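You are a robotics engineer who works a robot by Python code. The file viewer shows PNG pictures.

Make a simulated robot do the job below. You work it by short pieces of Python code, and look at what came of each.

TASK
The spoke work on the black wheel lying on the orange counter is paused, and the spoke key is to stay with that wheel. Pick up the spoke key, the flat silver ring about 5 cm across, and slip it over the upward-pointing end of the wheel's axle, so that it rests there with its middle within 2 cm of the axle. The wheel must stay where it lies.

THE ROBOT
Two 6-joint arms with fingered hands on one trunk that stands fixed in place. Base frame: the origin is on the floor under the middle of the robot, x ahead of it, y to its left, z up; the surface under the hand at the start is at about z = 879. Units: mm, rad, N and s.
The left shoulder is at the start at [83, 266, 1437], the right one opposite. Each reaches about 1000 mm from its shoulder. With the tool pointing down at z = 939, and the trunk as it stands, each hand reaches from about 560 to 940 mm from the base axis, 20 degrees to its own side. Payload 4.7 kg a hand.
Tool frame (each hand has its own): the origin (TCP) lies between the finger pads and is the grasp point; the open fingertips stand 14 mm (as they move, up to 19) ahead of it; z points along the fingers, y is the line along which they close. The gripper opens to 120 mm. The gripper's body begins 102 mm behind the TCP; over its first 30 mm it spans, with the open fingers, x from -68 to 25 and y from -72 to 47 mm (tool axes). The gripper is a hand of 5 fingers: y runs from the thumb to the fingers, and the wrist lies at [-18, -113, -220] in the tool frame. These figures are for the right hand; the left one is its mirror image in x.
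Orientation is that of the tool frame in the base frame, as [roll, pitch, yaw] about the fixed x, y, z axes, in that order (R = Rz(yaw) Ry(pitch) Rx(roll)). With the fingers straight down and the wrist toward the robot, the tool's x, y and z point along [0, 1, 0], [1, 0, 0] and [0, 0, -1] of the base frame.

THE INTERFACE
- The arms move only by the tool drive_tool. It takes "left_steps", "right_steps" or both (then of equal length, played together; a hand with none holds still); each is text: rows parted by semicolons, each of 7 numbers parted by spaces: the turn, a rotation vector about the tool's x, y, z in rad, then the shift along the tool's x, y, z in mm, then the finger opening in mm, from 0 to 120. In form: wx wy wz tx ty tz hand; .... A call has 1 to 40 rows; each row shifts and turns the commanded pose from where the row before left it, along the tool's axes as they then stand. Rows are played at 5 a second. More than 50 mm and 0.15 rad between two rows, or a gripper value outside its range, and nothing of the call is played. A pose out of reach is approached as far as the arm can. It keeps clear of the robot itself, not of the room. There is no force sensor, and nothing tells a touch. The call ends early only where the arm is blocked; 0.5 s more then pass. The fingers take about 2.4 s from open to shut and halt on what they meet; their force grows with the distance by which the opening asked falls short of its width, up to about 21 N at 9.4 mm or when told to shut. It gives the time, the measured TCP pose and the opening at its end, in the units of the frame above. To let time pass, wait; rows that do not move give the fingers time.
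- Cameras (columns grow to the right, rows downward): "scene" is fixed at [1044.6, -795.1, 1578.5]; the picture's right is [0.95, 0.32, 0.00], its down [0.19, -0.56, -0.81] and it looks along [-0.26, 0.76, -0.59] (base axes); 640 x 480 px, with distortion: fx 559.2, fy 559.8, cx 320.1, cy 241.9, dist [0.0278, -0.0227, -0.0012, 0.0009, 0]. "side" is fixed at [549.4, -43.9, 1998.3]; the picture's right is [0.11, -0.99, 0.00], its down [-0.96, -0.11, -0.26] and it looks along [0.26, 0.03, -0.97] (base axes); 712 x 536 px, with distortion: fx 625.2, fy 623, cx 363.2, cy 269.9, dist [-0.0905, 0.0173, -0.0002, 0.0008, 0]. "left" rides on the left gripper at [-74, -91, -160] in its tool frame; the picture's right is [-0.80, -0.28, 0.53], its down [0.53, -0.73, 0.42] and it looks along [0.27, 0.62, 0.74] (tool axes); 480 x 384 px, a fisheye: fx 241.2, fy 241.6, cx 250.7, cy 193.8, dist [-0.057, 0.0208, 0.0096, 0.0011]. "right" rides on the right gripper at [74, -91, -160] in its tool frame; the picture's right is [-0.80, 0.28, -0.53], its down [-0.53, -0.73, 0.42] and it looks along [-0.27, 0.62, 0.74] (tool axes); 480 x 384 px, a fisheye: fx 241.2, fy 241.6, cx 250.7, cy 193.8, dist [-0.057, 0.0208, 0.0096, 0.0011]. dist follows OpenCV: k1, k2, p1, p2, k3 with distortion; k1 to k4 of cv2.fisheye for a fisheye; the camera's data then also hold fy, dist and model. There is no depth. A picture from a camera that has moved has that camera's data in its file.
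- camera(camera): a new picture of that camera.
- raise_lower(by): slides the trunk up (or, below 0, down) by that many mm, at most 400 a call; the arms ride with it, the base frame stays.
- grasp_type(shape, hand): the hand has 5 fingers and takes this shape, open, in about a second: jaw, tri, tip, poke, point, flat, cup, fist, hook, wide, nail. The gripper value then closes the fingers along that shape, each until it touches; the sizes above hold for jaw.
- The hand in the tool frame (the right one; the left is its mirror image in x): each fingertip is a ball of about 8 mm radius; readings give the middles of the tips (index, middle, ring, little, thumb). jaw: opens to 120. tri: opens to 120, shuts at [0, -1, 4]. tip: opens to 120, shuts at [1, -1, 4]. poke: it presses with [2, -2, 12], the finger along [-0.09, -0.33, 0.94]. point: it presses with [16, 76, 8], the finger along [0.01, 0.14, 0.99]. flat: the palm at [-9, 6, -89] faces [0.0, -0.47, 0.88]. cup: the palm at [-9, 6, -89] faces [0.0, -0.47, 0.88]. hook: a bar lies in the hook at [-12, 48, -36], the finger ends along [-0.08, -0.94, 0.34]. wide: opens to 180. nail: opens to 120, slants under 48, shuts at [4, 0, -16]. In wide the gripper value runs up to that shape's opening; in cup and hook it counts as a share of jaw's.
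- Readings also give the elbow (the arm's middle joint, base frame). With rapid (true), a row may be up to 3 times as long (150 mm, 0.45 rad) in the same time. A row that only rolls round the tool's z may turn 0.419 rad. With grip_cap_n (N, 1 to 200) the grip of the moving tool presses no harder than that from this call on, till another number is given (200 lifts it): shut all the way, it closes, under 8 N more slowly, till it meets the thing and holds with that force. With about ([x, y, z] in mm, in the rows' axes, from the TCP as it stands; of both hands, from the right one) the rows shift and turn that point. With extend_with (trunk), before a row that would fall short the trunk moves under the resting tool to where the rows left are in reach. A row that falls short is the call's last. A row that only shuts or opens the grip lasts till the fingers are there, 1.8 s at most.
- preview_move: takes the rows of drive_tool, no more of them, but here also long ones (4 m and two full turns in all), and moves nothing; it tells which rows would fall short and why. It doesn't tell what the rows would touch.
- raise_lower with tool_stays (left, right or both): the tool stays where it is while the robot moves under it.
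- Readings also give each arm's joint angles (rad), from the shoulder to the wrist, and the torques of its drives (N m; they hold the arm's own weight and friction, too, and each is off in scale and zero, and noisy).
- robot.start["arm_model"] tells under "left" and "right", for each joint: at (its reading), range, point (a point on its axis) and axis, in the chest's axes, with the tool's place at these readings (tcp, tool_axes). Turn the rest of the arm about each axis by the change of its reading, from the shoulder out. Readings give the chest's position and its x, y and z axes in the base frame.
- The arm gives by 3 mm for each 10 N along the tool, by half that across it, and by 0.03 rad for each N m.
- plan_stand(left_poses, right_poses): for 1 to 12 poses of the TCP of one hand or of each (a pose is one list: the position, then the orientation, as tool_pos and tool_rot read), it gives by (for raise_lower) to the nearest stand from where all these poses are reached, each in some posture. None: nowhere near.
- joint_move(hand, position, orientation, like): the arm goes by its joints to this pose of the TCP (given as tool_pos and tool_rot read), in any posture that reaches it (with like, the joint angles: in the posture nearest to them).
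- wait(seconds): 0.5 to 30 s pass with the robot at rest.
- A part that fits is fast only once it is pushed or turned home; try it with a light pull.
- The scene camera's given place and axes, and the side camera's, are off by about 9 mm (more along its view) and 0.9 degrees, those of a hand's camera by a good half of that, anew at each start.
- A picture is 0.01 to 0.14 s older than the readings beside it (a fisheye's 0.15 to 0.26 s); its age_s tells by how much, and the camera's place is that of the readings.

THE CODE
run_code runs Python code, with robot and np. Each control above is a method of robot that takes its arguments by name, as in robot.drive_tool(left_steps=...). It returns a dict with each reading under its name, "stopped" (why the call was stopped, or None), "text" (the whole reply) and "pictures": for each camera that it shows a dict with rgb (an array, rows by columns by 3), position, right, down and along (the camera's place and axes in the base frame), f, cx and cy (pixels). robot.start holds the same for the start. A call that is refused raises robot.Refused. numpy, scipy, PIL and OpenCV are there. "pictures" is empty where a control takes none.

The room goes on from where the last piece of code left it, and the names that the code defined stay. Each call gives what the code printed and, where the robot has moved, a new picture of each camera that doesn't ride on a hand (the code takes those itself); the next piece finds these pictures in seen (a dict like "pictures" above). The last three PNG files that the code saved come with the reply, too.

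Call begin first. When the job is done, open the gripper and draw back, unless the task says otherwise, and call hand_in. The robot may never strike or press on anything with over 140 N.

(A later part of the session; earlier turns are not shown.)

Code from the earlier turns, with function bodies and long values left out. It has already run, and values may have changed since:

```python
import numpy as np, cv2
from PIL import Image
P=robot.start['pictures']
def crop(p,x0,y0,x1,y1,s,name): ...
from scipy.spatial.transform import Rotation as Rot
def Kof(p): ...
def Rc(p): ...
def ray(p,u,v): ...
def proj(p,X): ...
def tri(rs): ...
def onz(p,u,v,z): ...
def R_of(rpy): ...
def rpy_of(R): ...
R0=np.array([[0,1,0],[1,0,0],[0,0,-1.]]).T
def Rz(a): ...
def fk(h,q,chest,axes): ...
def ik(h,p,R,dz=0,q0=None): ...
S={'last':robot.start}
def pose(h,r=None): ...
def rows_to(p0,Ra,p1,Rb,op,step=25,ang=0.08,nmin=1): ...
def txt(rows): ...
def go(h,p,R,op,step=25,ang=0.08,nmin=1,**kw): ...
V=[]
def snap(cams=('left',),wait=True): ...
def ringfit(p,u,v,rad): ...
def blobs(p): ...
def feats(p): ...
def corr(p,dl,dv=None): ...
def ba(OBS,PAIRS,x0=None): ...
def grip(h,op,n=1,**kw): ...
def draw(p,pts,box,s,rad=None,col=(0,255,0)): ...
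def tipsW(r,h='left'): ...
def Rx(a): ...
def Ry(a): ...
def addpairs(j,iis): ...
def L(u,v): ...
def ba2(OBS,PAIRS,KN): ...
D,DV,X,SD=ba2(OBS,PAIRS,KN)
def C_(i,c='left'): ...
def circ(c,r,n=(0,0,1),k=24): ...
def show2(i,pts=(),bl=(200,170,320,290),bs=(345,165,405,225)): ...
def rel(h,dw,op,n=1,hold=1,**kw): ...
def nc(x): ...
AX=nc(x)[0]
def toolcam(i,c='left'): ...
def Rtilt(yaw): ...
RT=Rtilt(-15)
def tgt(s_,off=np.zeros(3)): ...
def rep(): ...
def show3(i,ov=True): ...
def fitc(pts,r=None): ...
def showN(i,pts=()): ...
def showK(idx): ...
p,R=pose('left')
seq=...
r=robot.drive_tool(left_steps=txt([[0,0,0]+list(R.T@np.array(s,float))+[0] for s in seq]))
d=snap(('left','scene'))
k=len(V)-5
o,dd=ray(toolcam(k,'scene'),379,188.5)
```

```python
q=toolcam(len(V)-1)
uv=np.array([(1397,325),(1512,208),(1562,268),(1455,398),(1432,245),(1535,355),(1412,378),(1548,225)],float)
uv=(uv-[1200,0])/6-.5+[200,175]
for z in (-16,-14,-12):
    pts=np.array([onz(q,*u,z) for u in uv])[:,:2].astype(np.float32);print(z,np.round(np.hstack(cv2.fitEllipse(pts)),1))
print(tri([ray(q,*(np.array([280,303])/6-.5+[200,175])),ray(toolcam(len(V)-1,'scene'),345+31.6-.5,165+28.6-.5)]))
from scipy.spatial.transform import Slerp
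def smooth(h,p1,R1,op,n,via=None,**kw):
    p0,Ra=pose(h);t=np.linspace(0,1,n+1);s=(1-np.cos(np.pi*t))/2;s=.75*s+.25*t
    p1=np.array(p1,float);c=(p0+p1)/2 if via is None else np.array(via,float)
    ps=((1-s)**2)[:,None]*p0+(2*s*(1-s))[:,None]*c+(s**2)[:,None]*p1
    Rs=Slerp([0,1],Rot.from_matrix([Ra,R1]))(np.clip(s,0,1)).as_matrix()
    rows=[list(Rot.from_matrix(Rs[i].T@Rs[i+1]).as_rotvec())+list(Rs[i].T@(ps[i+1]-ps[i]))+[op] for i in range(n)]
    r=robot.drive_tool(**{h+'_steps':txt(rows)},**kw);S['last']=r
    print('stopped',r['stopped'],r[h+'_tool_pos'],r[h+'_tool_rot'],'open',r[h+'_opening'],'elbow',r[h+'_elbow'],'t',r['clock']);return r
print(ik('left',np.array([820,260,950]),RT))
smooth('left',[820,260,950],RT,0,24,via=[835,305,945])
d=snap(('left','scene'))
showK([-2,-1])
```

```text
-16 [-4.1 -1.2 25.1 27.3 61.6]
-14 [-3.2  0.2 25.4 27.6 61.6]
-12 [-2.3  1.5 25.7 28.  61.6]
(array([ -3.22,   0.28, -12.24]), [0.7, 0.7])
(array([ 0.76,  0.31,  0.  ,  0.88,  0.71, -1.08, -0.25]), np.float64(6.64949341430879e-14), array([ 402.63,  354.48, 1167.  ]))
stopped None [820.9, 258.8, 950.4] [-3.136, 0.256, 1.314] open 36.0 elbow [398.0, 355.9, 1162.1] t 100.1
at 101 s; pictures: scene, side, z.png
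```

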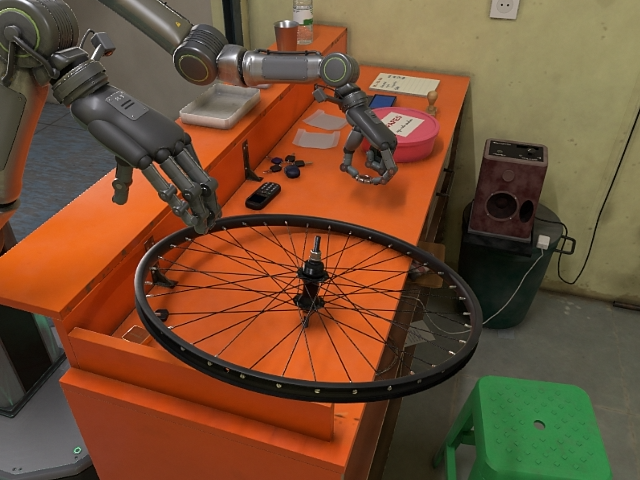

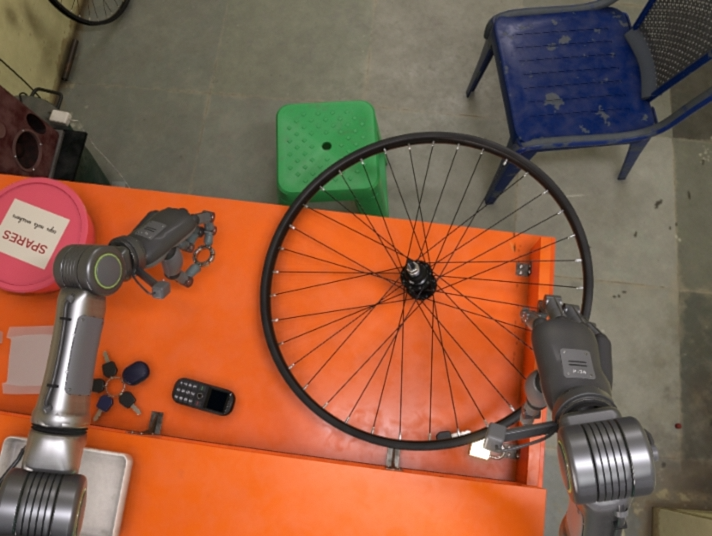

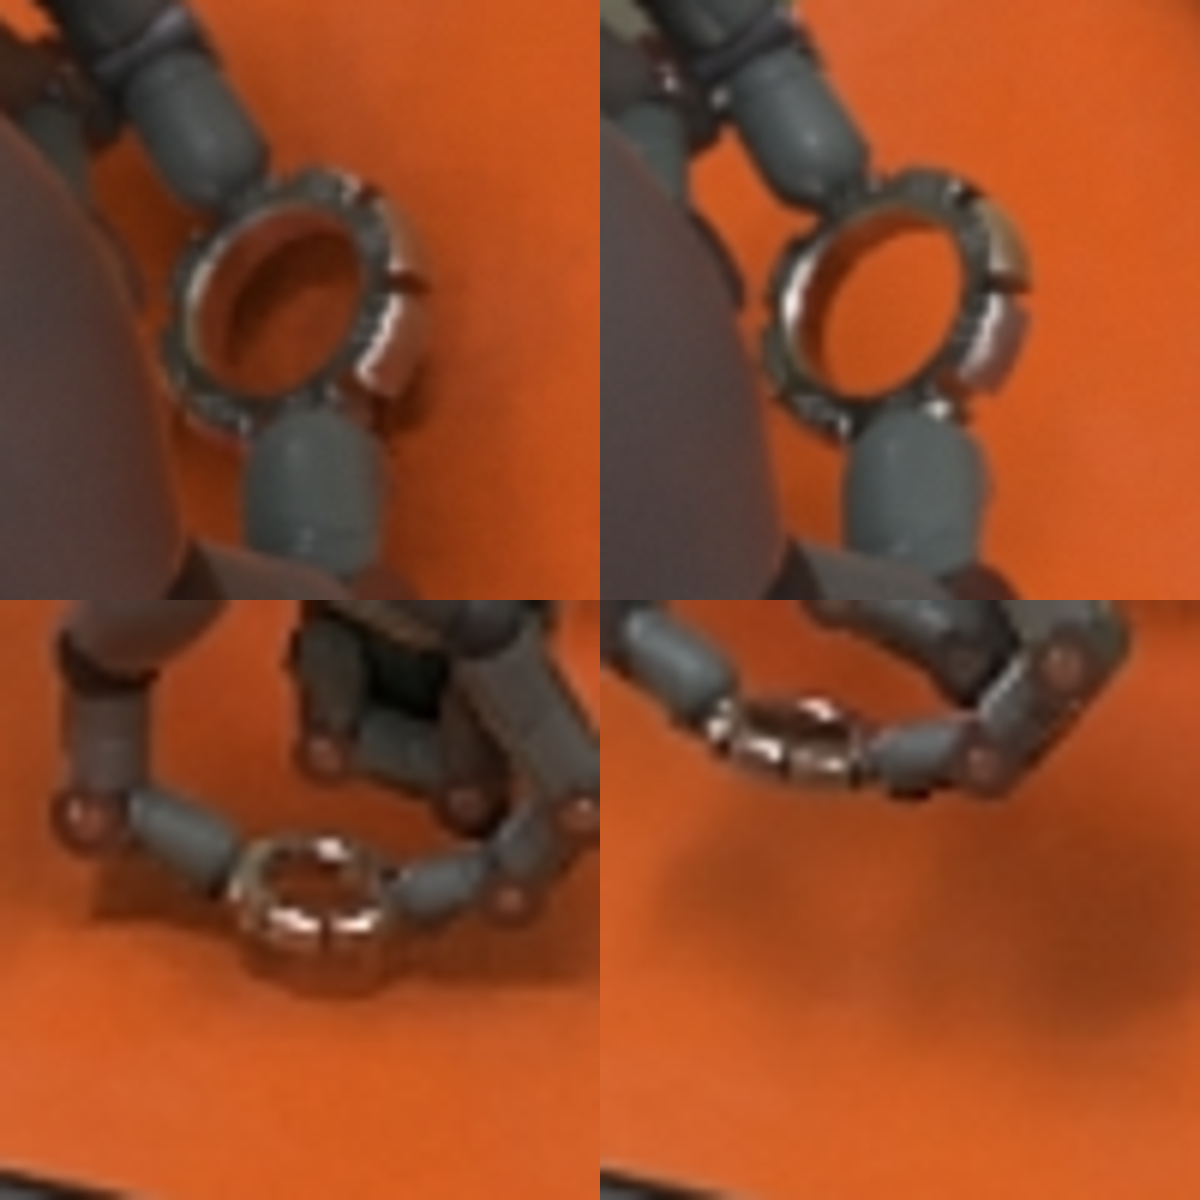

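```python
RING=np.array([-3.2,0.2,-10.0])
r=smooth('left',[815,70,1040],RT,0,32,via=[815,180,1015])
if r['left_opening']>30 and not r['stopped']:
    r=smooth('left',tgt(26),RT,0,30,via=[826,-10,1080])
d=snap(('left','scene','side','right'));rep()
def show3(i,ov=True):
    W=Image.new('RGB',(1980,780))
    pts=[X['tip'],X['nut']] if ov else []
    W.paste(draw(C_(i),pts,(205,170,315,300),6),(0,0));W.paste(draw(C_(i,'scene'),pts,(282,205,348,283),10),(660,0));W.paste(draw(C_(i,'right'),pts,(119,85,185,163),10),(1320,0));W.save('z.png')
show3(len(V)-1)
```

```text
stopped None [815.4, 69.4, 1039.0] [-3.136, 0.256, 1.314] open 36.0 elbow [411.3, 236.2, 1163.8] t 107.9
stopped None [829.1, -86.9, 1060.1] [-3.136, 0.256, 1.314] open 36.0 elbow [433.1, 139.6, 1223.9] t 114.3
ring above tip 26.1 lateral (tool xy) [0.76 1.46] tilt 0.0 open 36.0 [31.58, 2.74, -0.22, 8.53, 0.45, 1.02, -0.31]
at 115 s; pictures: scene, side, z.png
```

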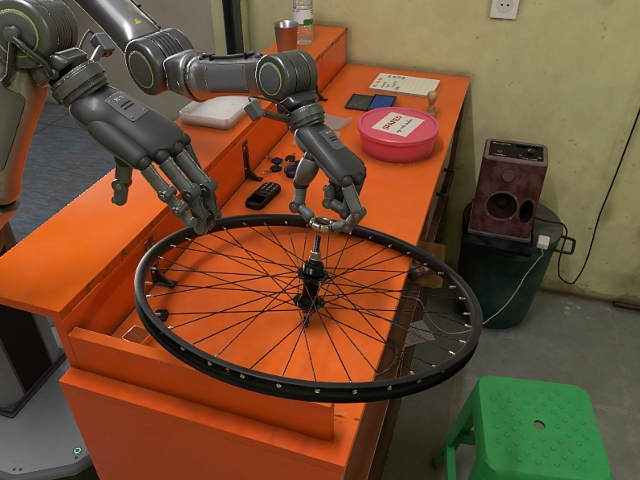

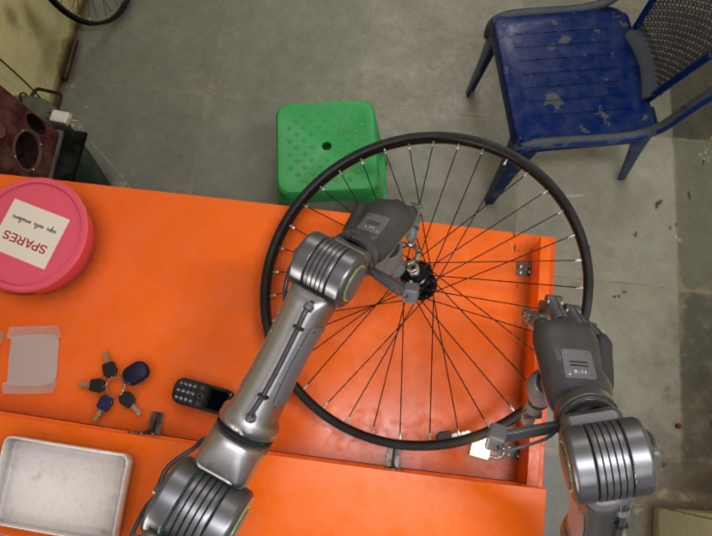

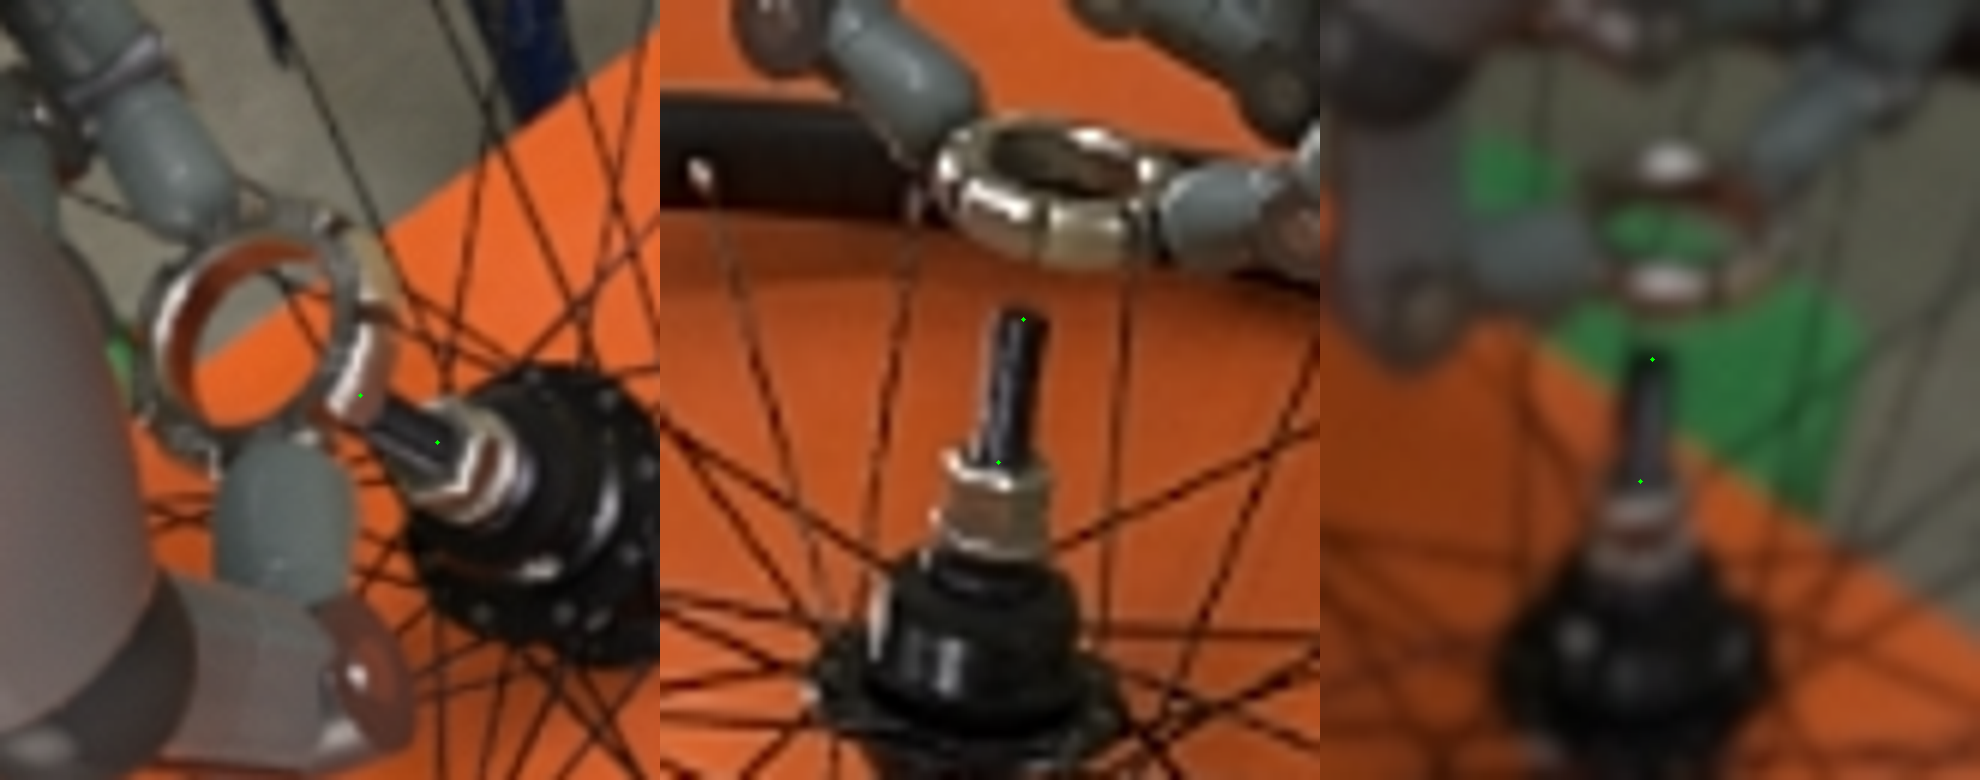

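```python
i=len(V)-1
c,err=tri([ray(C_(i,'scene'),320.2,223.5),ray(C_(i,'right'),153.3,108),ray(C_(i),249.5,225.8)])
p,R=pose('left');v=c-X['tip'];lat=v-(v@AX)*AX;print(c,err,v@AX,R.T@lat)
def relT(dt,op,n,**kw):
    t=np.linspace(0,1,n+1);s=np.diff(.75*(1-np.cos(np.pi*t))/2+.25*t)
    r=robot.drive_tool(left_steps=txt([[0,0,0]+list(np.array(dt,float)*k)+[op] for k in s]),**kw);S['last']=r
    print('stopped',r['stopped'],r['left_tool_pos'],r['left_opening']);return r
if np.linalg.norm(lat)<4:
    l=R.T@lat
    relT([-l[0]+1.0,-l[1],19],0,10)
    d=snap(('left','scene','right'));rep();show3(len(V)-1,False)
```

```text
[ 828.77  -88.42 1068.37] [0.8, 0.4, 0.5] 23.826239930825572 [ 0.31  1.18 -0.  ]
stopped None [824.6, -90.9, 1040.4] 36.0
ring above tip 5.9 lateral (tool xy) [ 0.84 -1.87] tilt 0.0 open 36.0 [31.43, 2.0, -0.37, 9.37, 0.48, 0.96, -0.25]
at 118 s; pictures: scene, side, z.png
```

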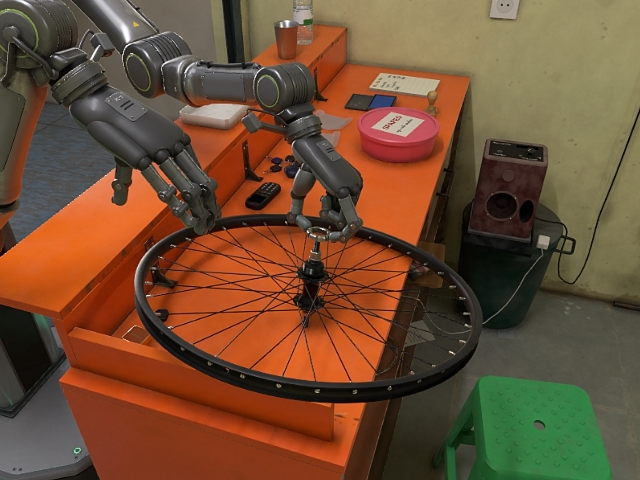

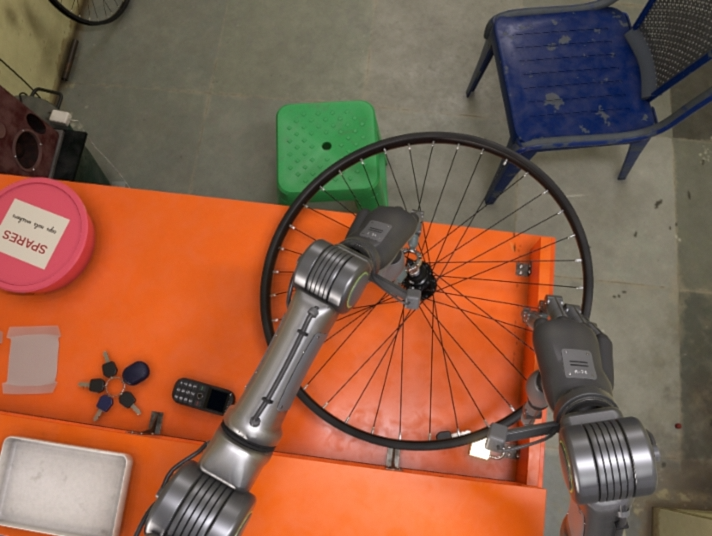

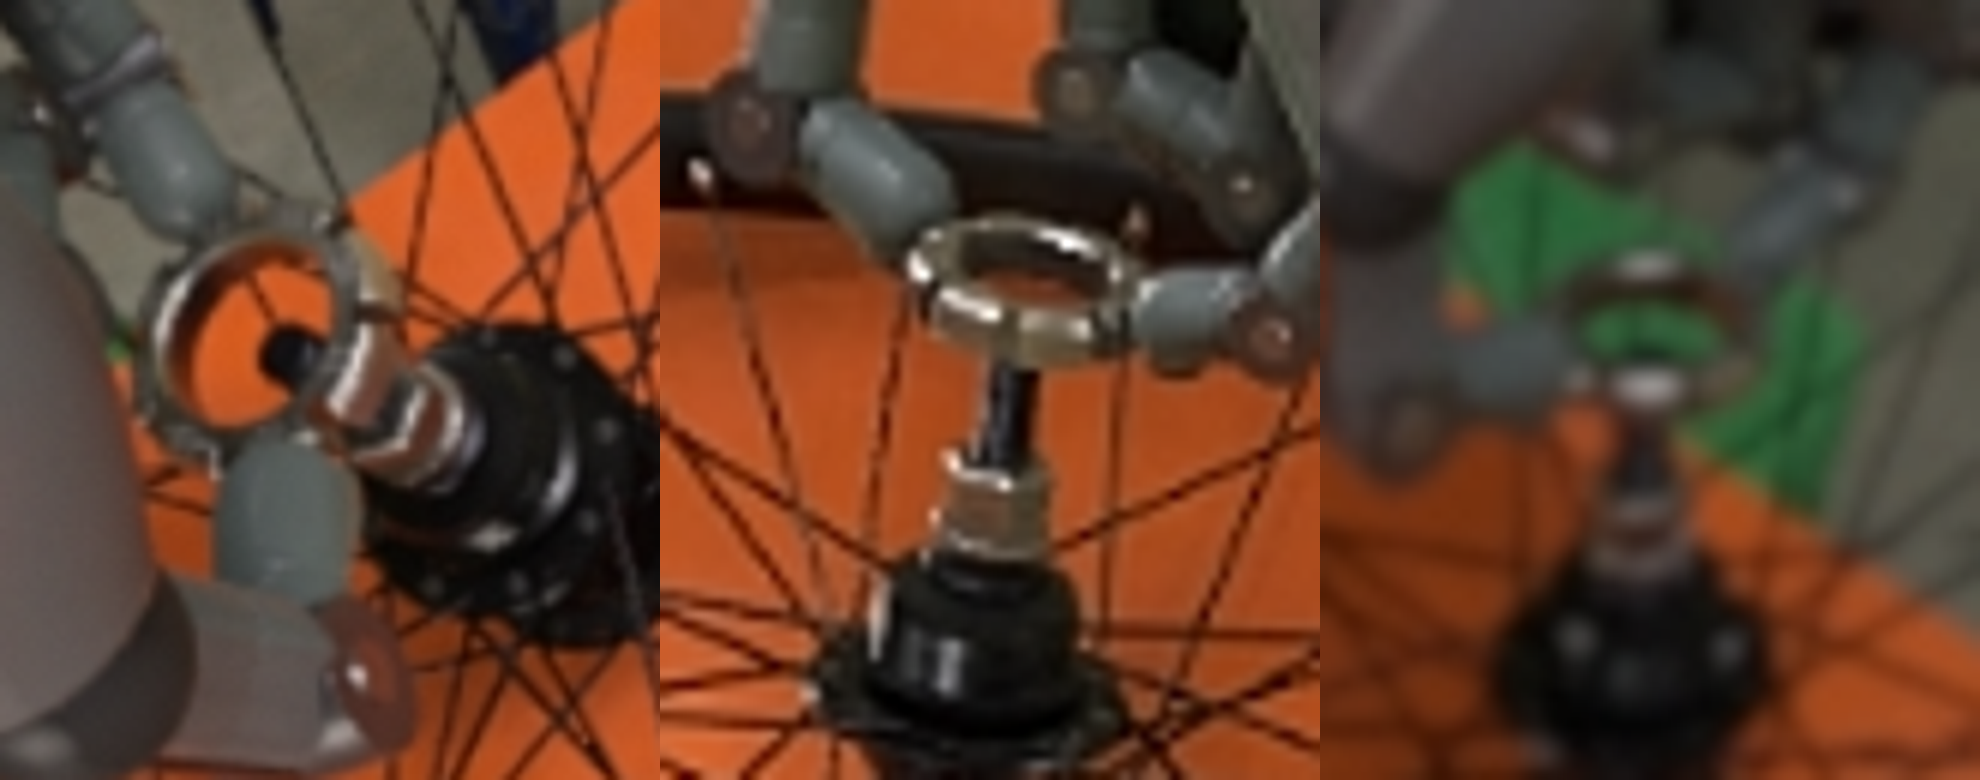

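```python
relT([0,0.5,21],0,12)
d=snap(('left','scene','right'));rep();show3(len(V)-1,False)
```

```text
stopped None [824.3, -95.3, 1019.5] 36.0
ring above tip -15.8 lateral (tool xy) [ 1.88 -1.  ] tilt 0.0 open 36.0 [31.06, 1.59, -1.05, 9.24, 0.52, 0.98, -0.33]
at 121 s; pictures: scene, side, z.png
```

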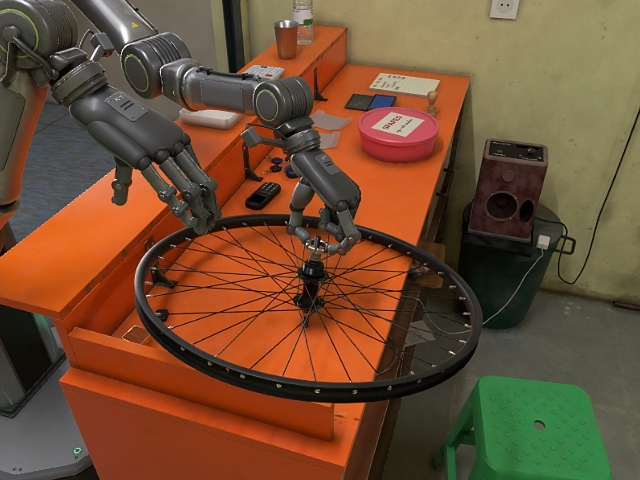

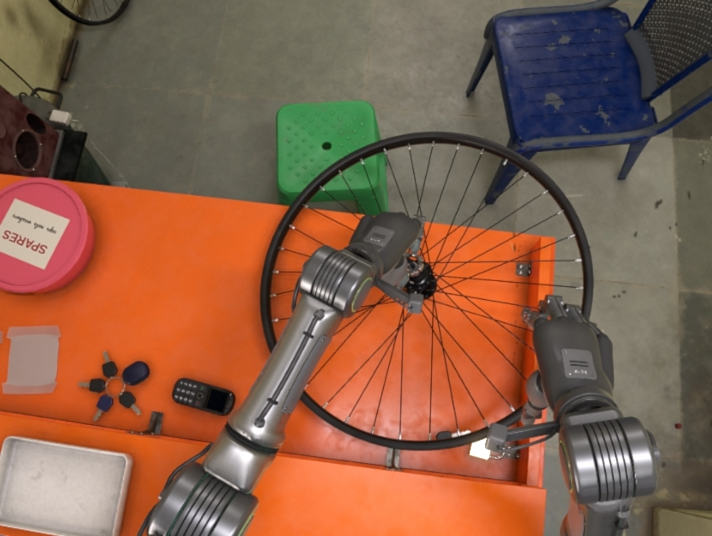

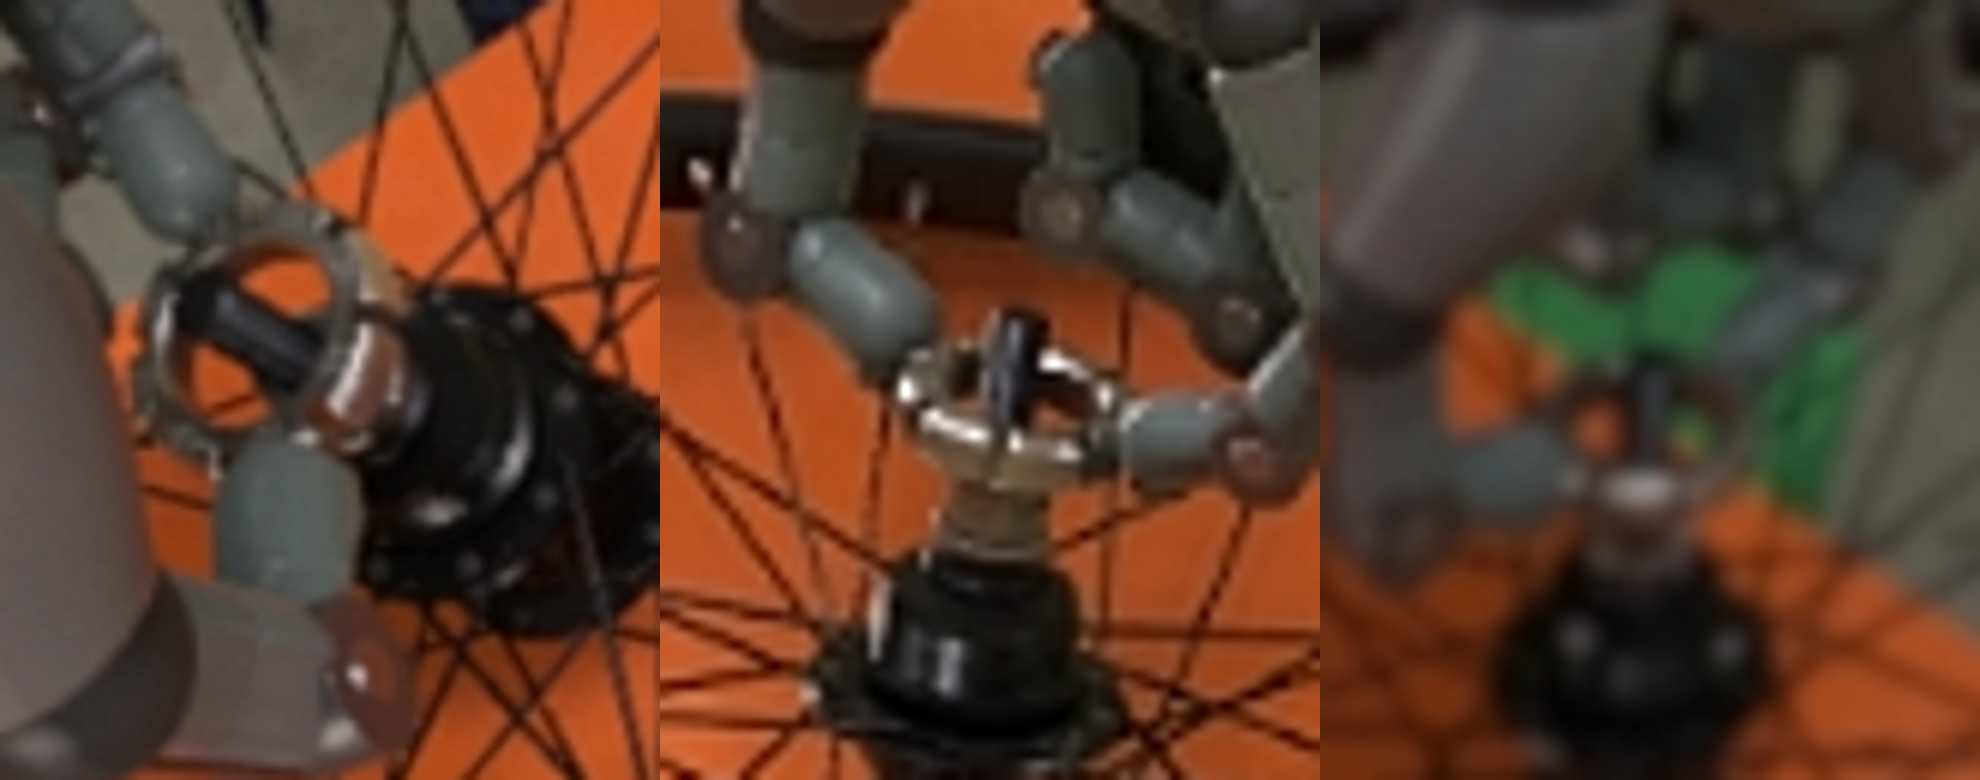

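```python
relT([-0.5,0.5,12],0,10)
d=snap(('left','scene','right'));rep();show3(len(V)-1,False)
```

```text
stopped None [823.6, -100.6, 1009.4] 36.0
ring above tip -26.5 lateral (tool xy) [-0.85 -0.46] tilt 0.0 open 36.0 [31.9, 1.36, -0.89, 9.43, 0.5, 1.03, -0.22]
at 124 s; pictures: scene, side, z.png
```

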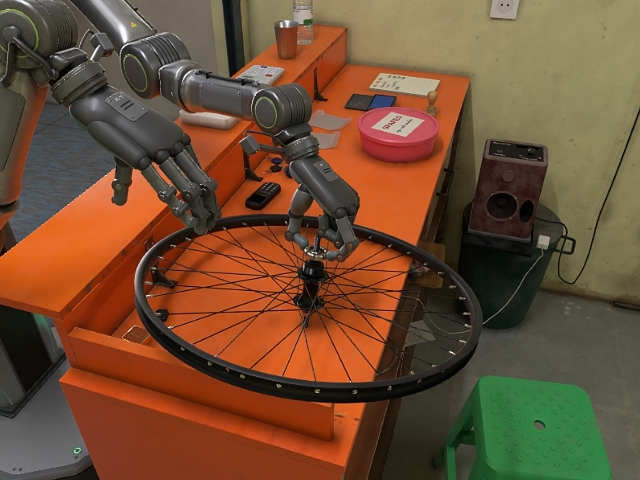

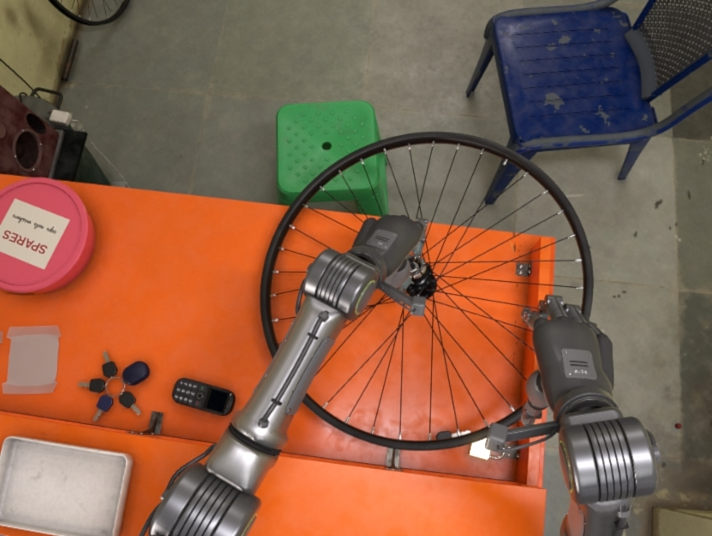

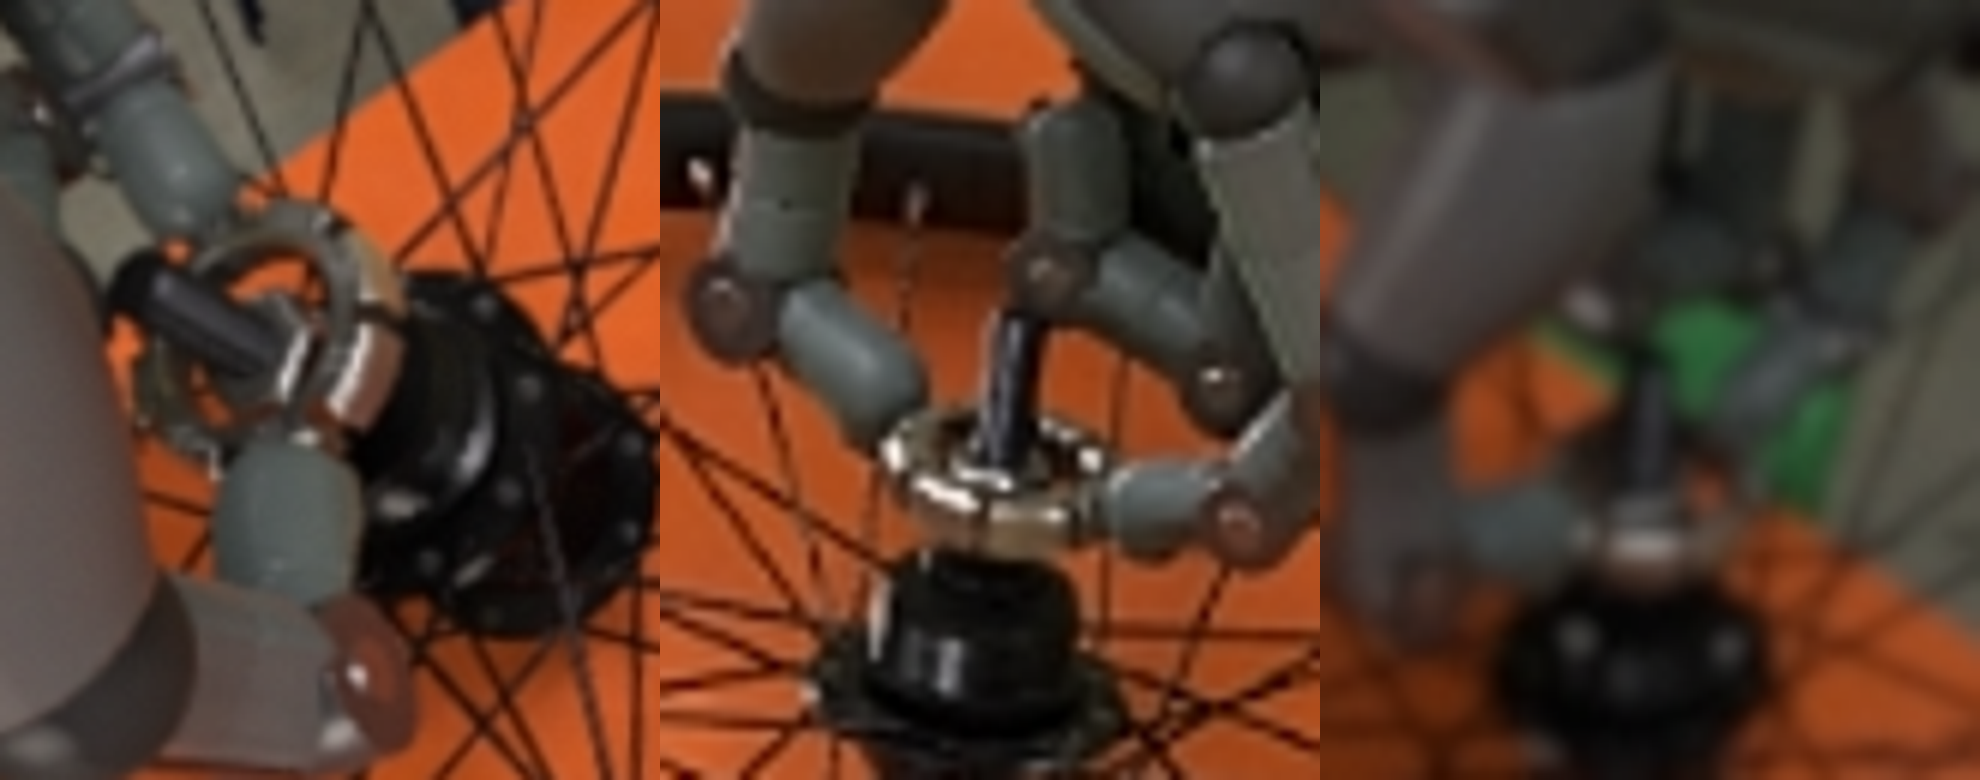

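```python
relT([1.5,0,1],0,3)
r=robot.drive_tool(left_steps=txt([[0]*6+[47]]*3));S['last']=r;print(r['stopped'],r['left_opening'],r['left_fingertips'])
d=snap(('left','scene','right'));rep();show3(len(V)-1,False)
```

```text
stopped None [823.3, -98.5, 1007.4] 36.0
None 47.8 [[-1.6, 32.3, -15.4], [9.5, -4.9, -55.9], [29.9, -7.2, -65.3], [42.9, -9.7, -74.5], [-1.1, -32.7, -15.9]]
ring above tip -27.9 lateral (tool xy) [ 1.69 -1.11] tilt 0.0 open 47.8 [30.93, 1.66, -0.53, 9.69, 0.46, 0.95, -0.32]
at 127 s; pictures: scene, side, z.png
```

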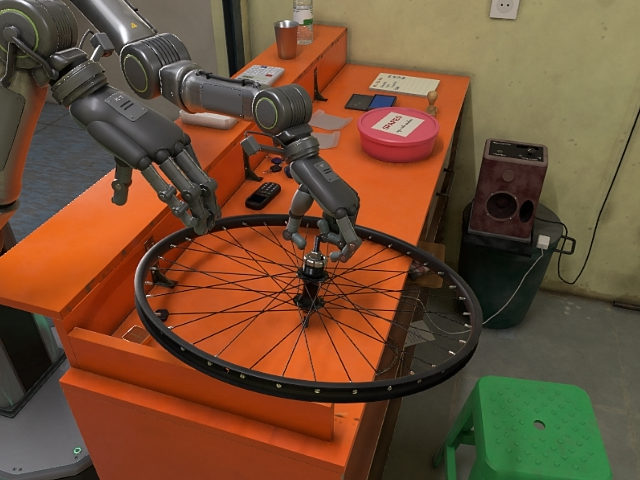

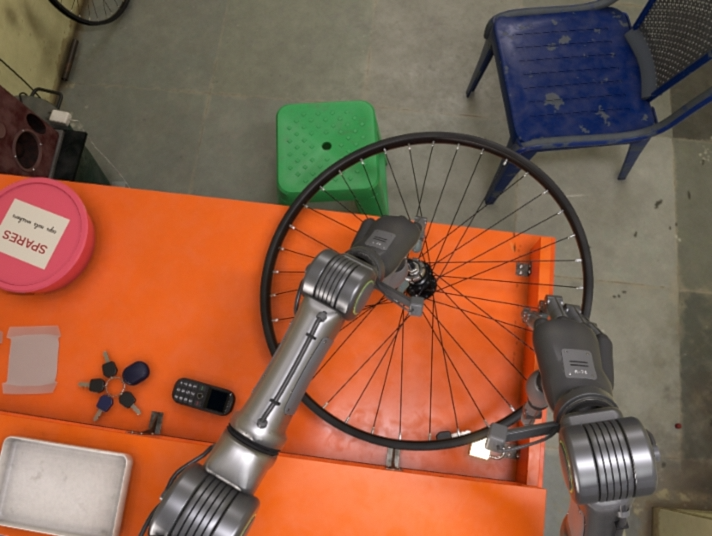

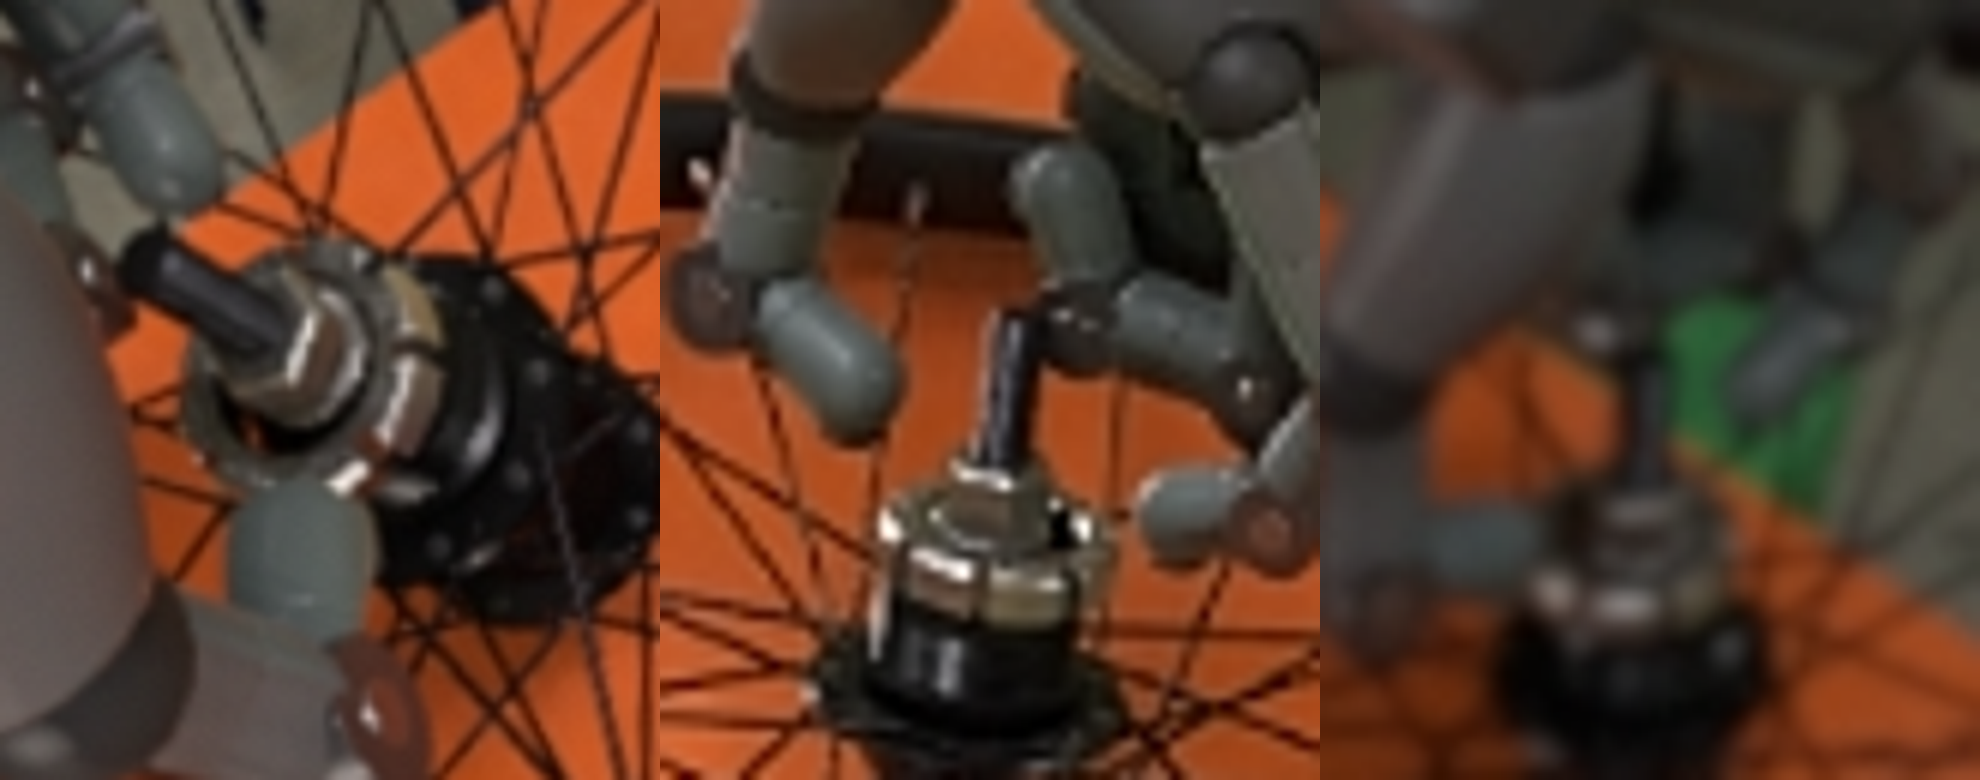

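```python
relT([8,0,-80],47,12)
smooth('left',[780,130,1160],Rz(-15)@R0,47,14)
r=grip('left',120,2)
S['last']=robot.wait(seconds=3)
d=snap(('left','scene','side','right'));print(d['r']['left_tool_pos'],d['r']['left_opening'],d['r']['left_elbow'])
i=len(V)-1
W=Image.new('RGB',(1800,600))
u=proj(C_(i),X['nut'])[0].astype(int)
W.paste(crop(V[i]['left'],u[0]-30,u[1]-30,u[0]+30,u[1]+30,10,None),(0,0));W.paste(crop(V[i]['scene'],285,228,345,288,10,None),(600,0));W.paste(crop(V[i]['side'],388,245,448,305,10,None),(1200,0));W.save('z.png')
df=[np.abs(V[i][c]['rgb'].astype(int)-P[c]['rgb'].astype(int)).max(2) for c in('scene','side')]
W=Image.new('L',(1352,536));W.paste(Image.fromarray(np.clip(df[0]*3,0,255).astype(np.uint8)),(0,0));W.paste(Image.fromarray(np.clip(df[1]*3,0,255).astype(np.uint8)),(640,0));W.save('diff.png')
```

```text
stopped None [831.4, -71.3, 1082.5] 47.8
stopped None [780.6, 129.0, 1161.7] [-3.141, 0.001, 1.312] open 47.8 elbow [425.0, 249.3, 1175.5] t 134.1
[780.8, 128.9, 1161.7] 114.7 [425.0, 249.3, 1175.5]
at 143 s; pictures: scene, side, z.png, diff.png
```

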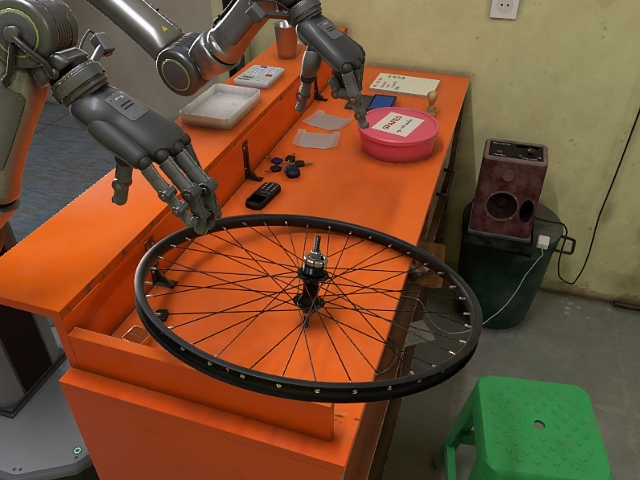

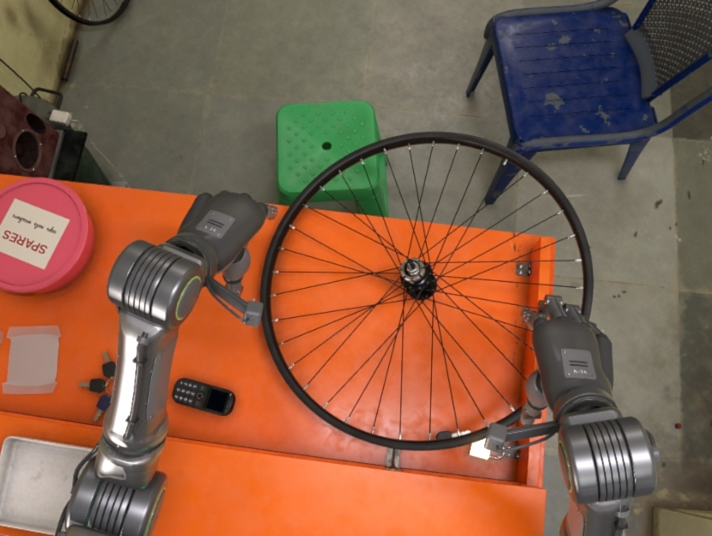

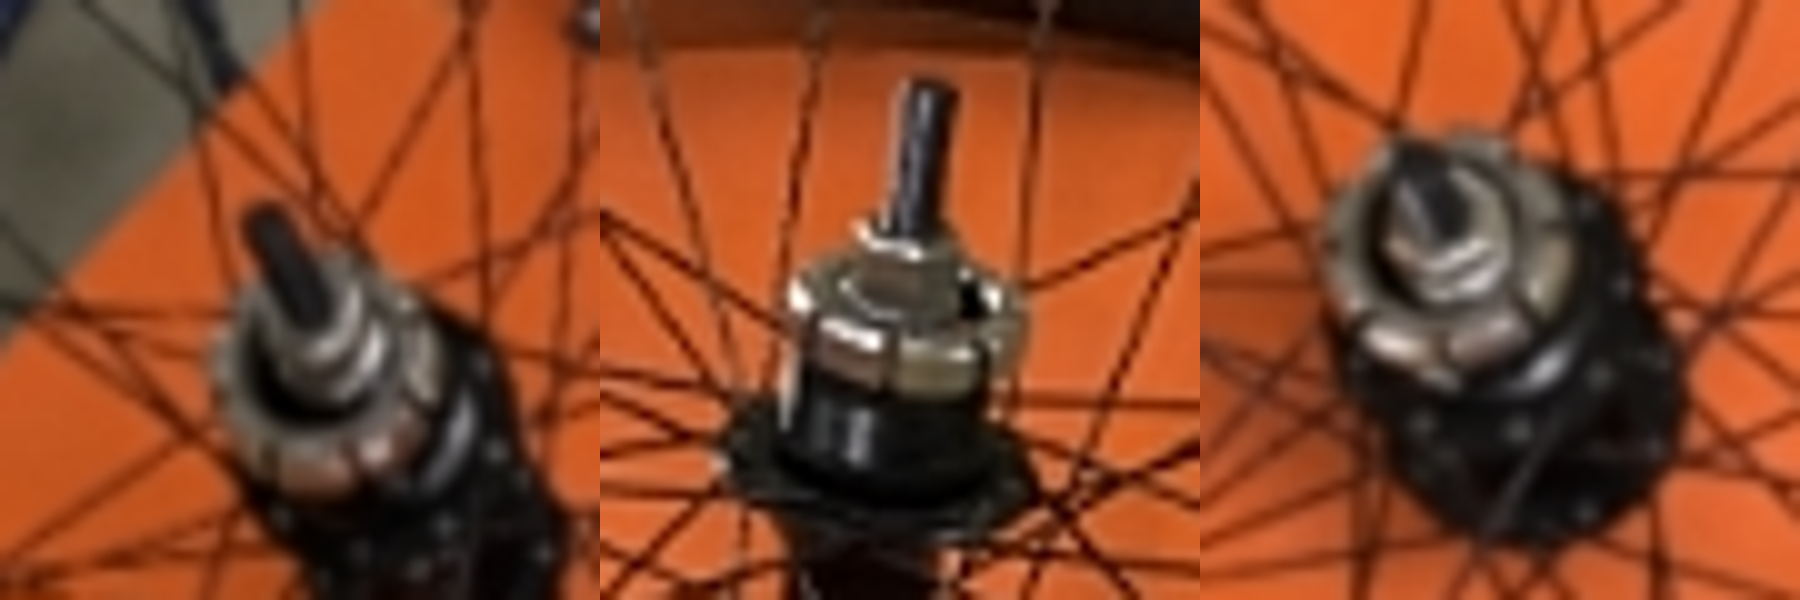

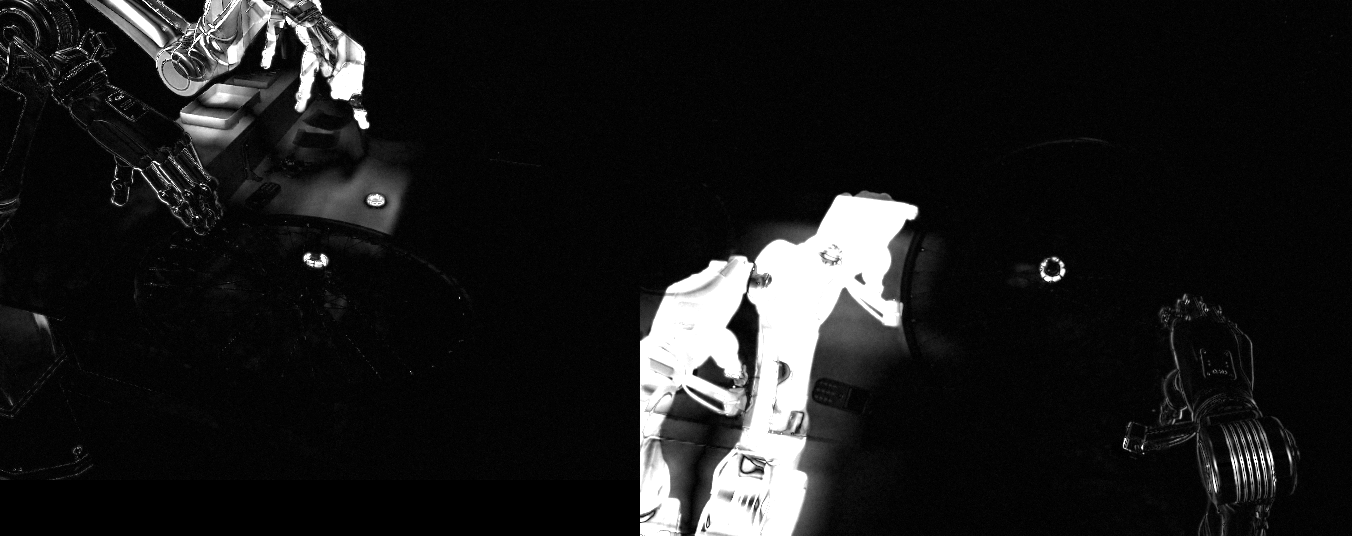

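```python
c,err=tri([ray(C_(i,'scene'),315.0,259.5),ray(C_(i,'side'),412.5,271)]);v=c-X['tip'];print('along',v@AX,'off axis',np.linalg.norm(v-(v@AX)*AX),err)
smooth('left',[690,300,1175],R0,120,14)
S['last']=robot.wait(seconds=2)
```

```text
along -43.535414670647796 off axis 2.4904752503424246 [1.3, 1.3]
stopped None [689.3, 300.8, 1174.4] [-3.141, -0.004, 1.564] open 114.7 elbow [369.7, 404.9, 1151.0] t 147.1
at 149 s; pictures: scene, side
```

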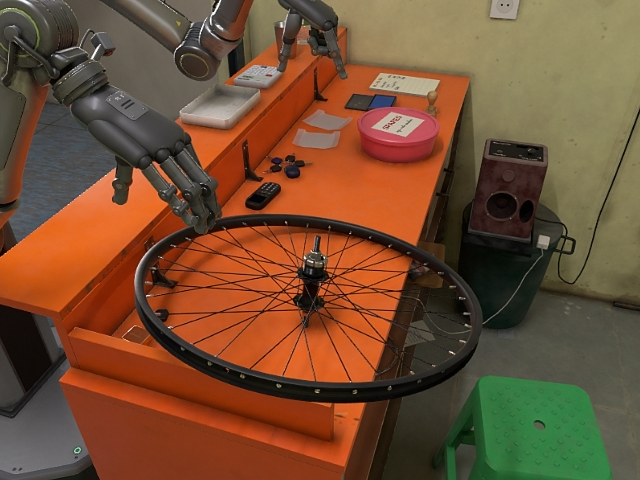

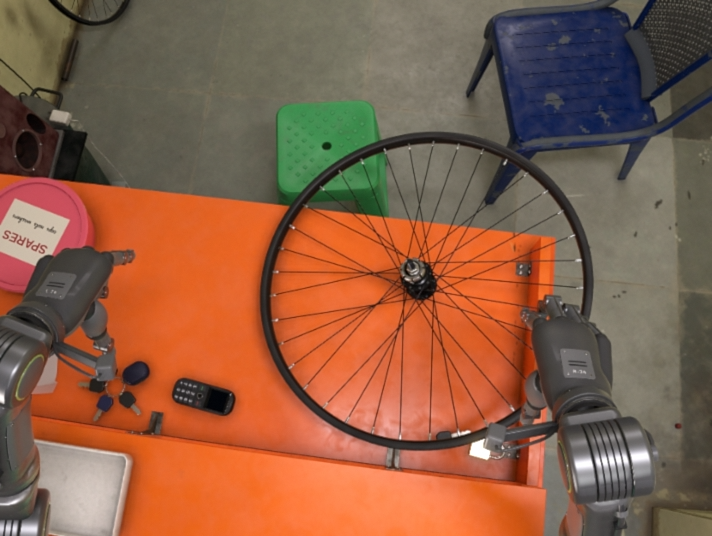

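Request:
hand_in()

```text
Handed in.
```

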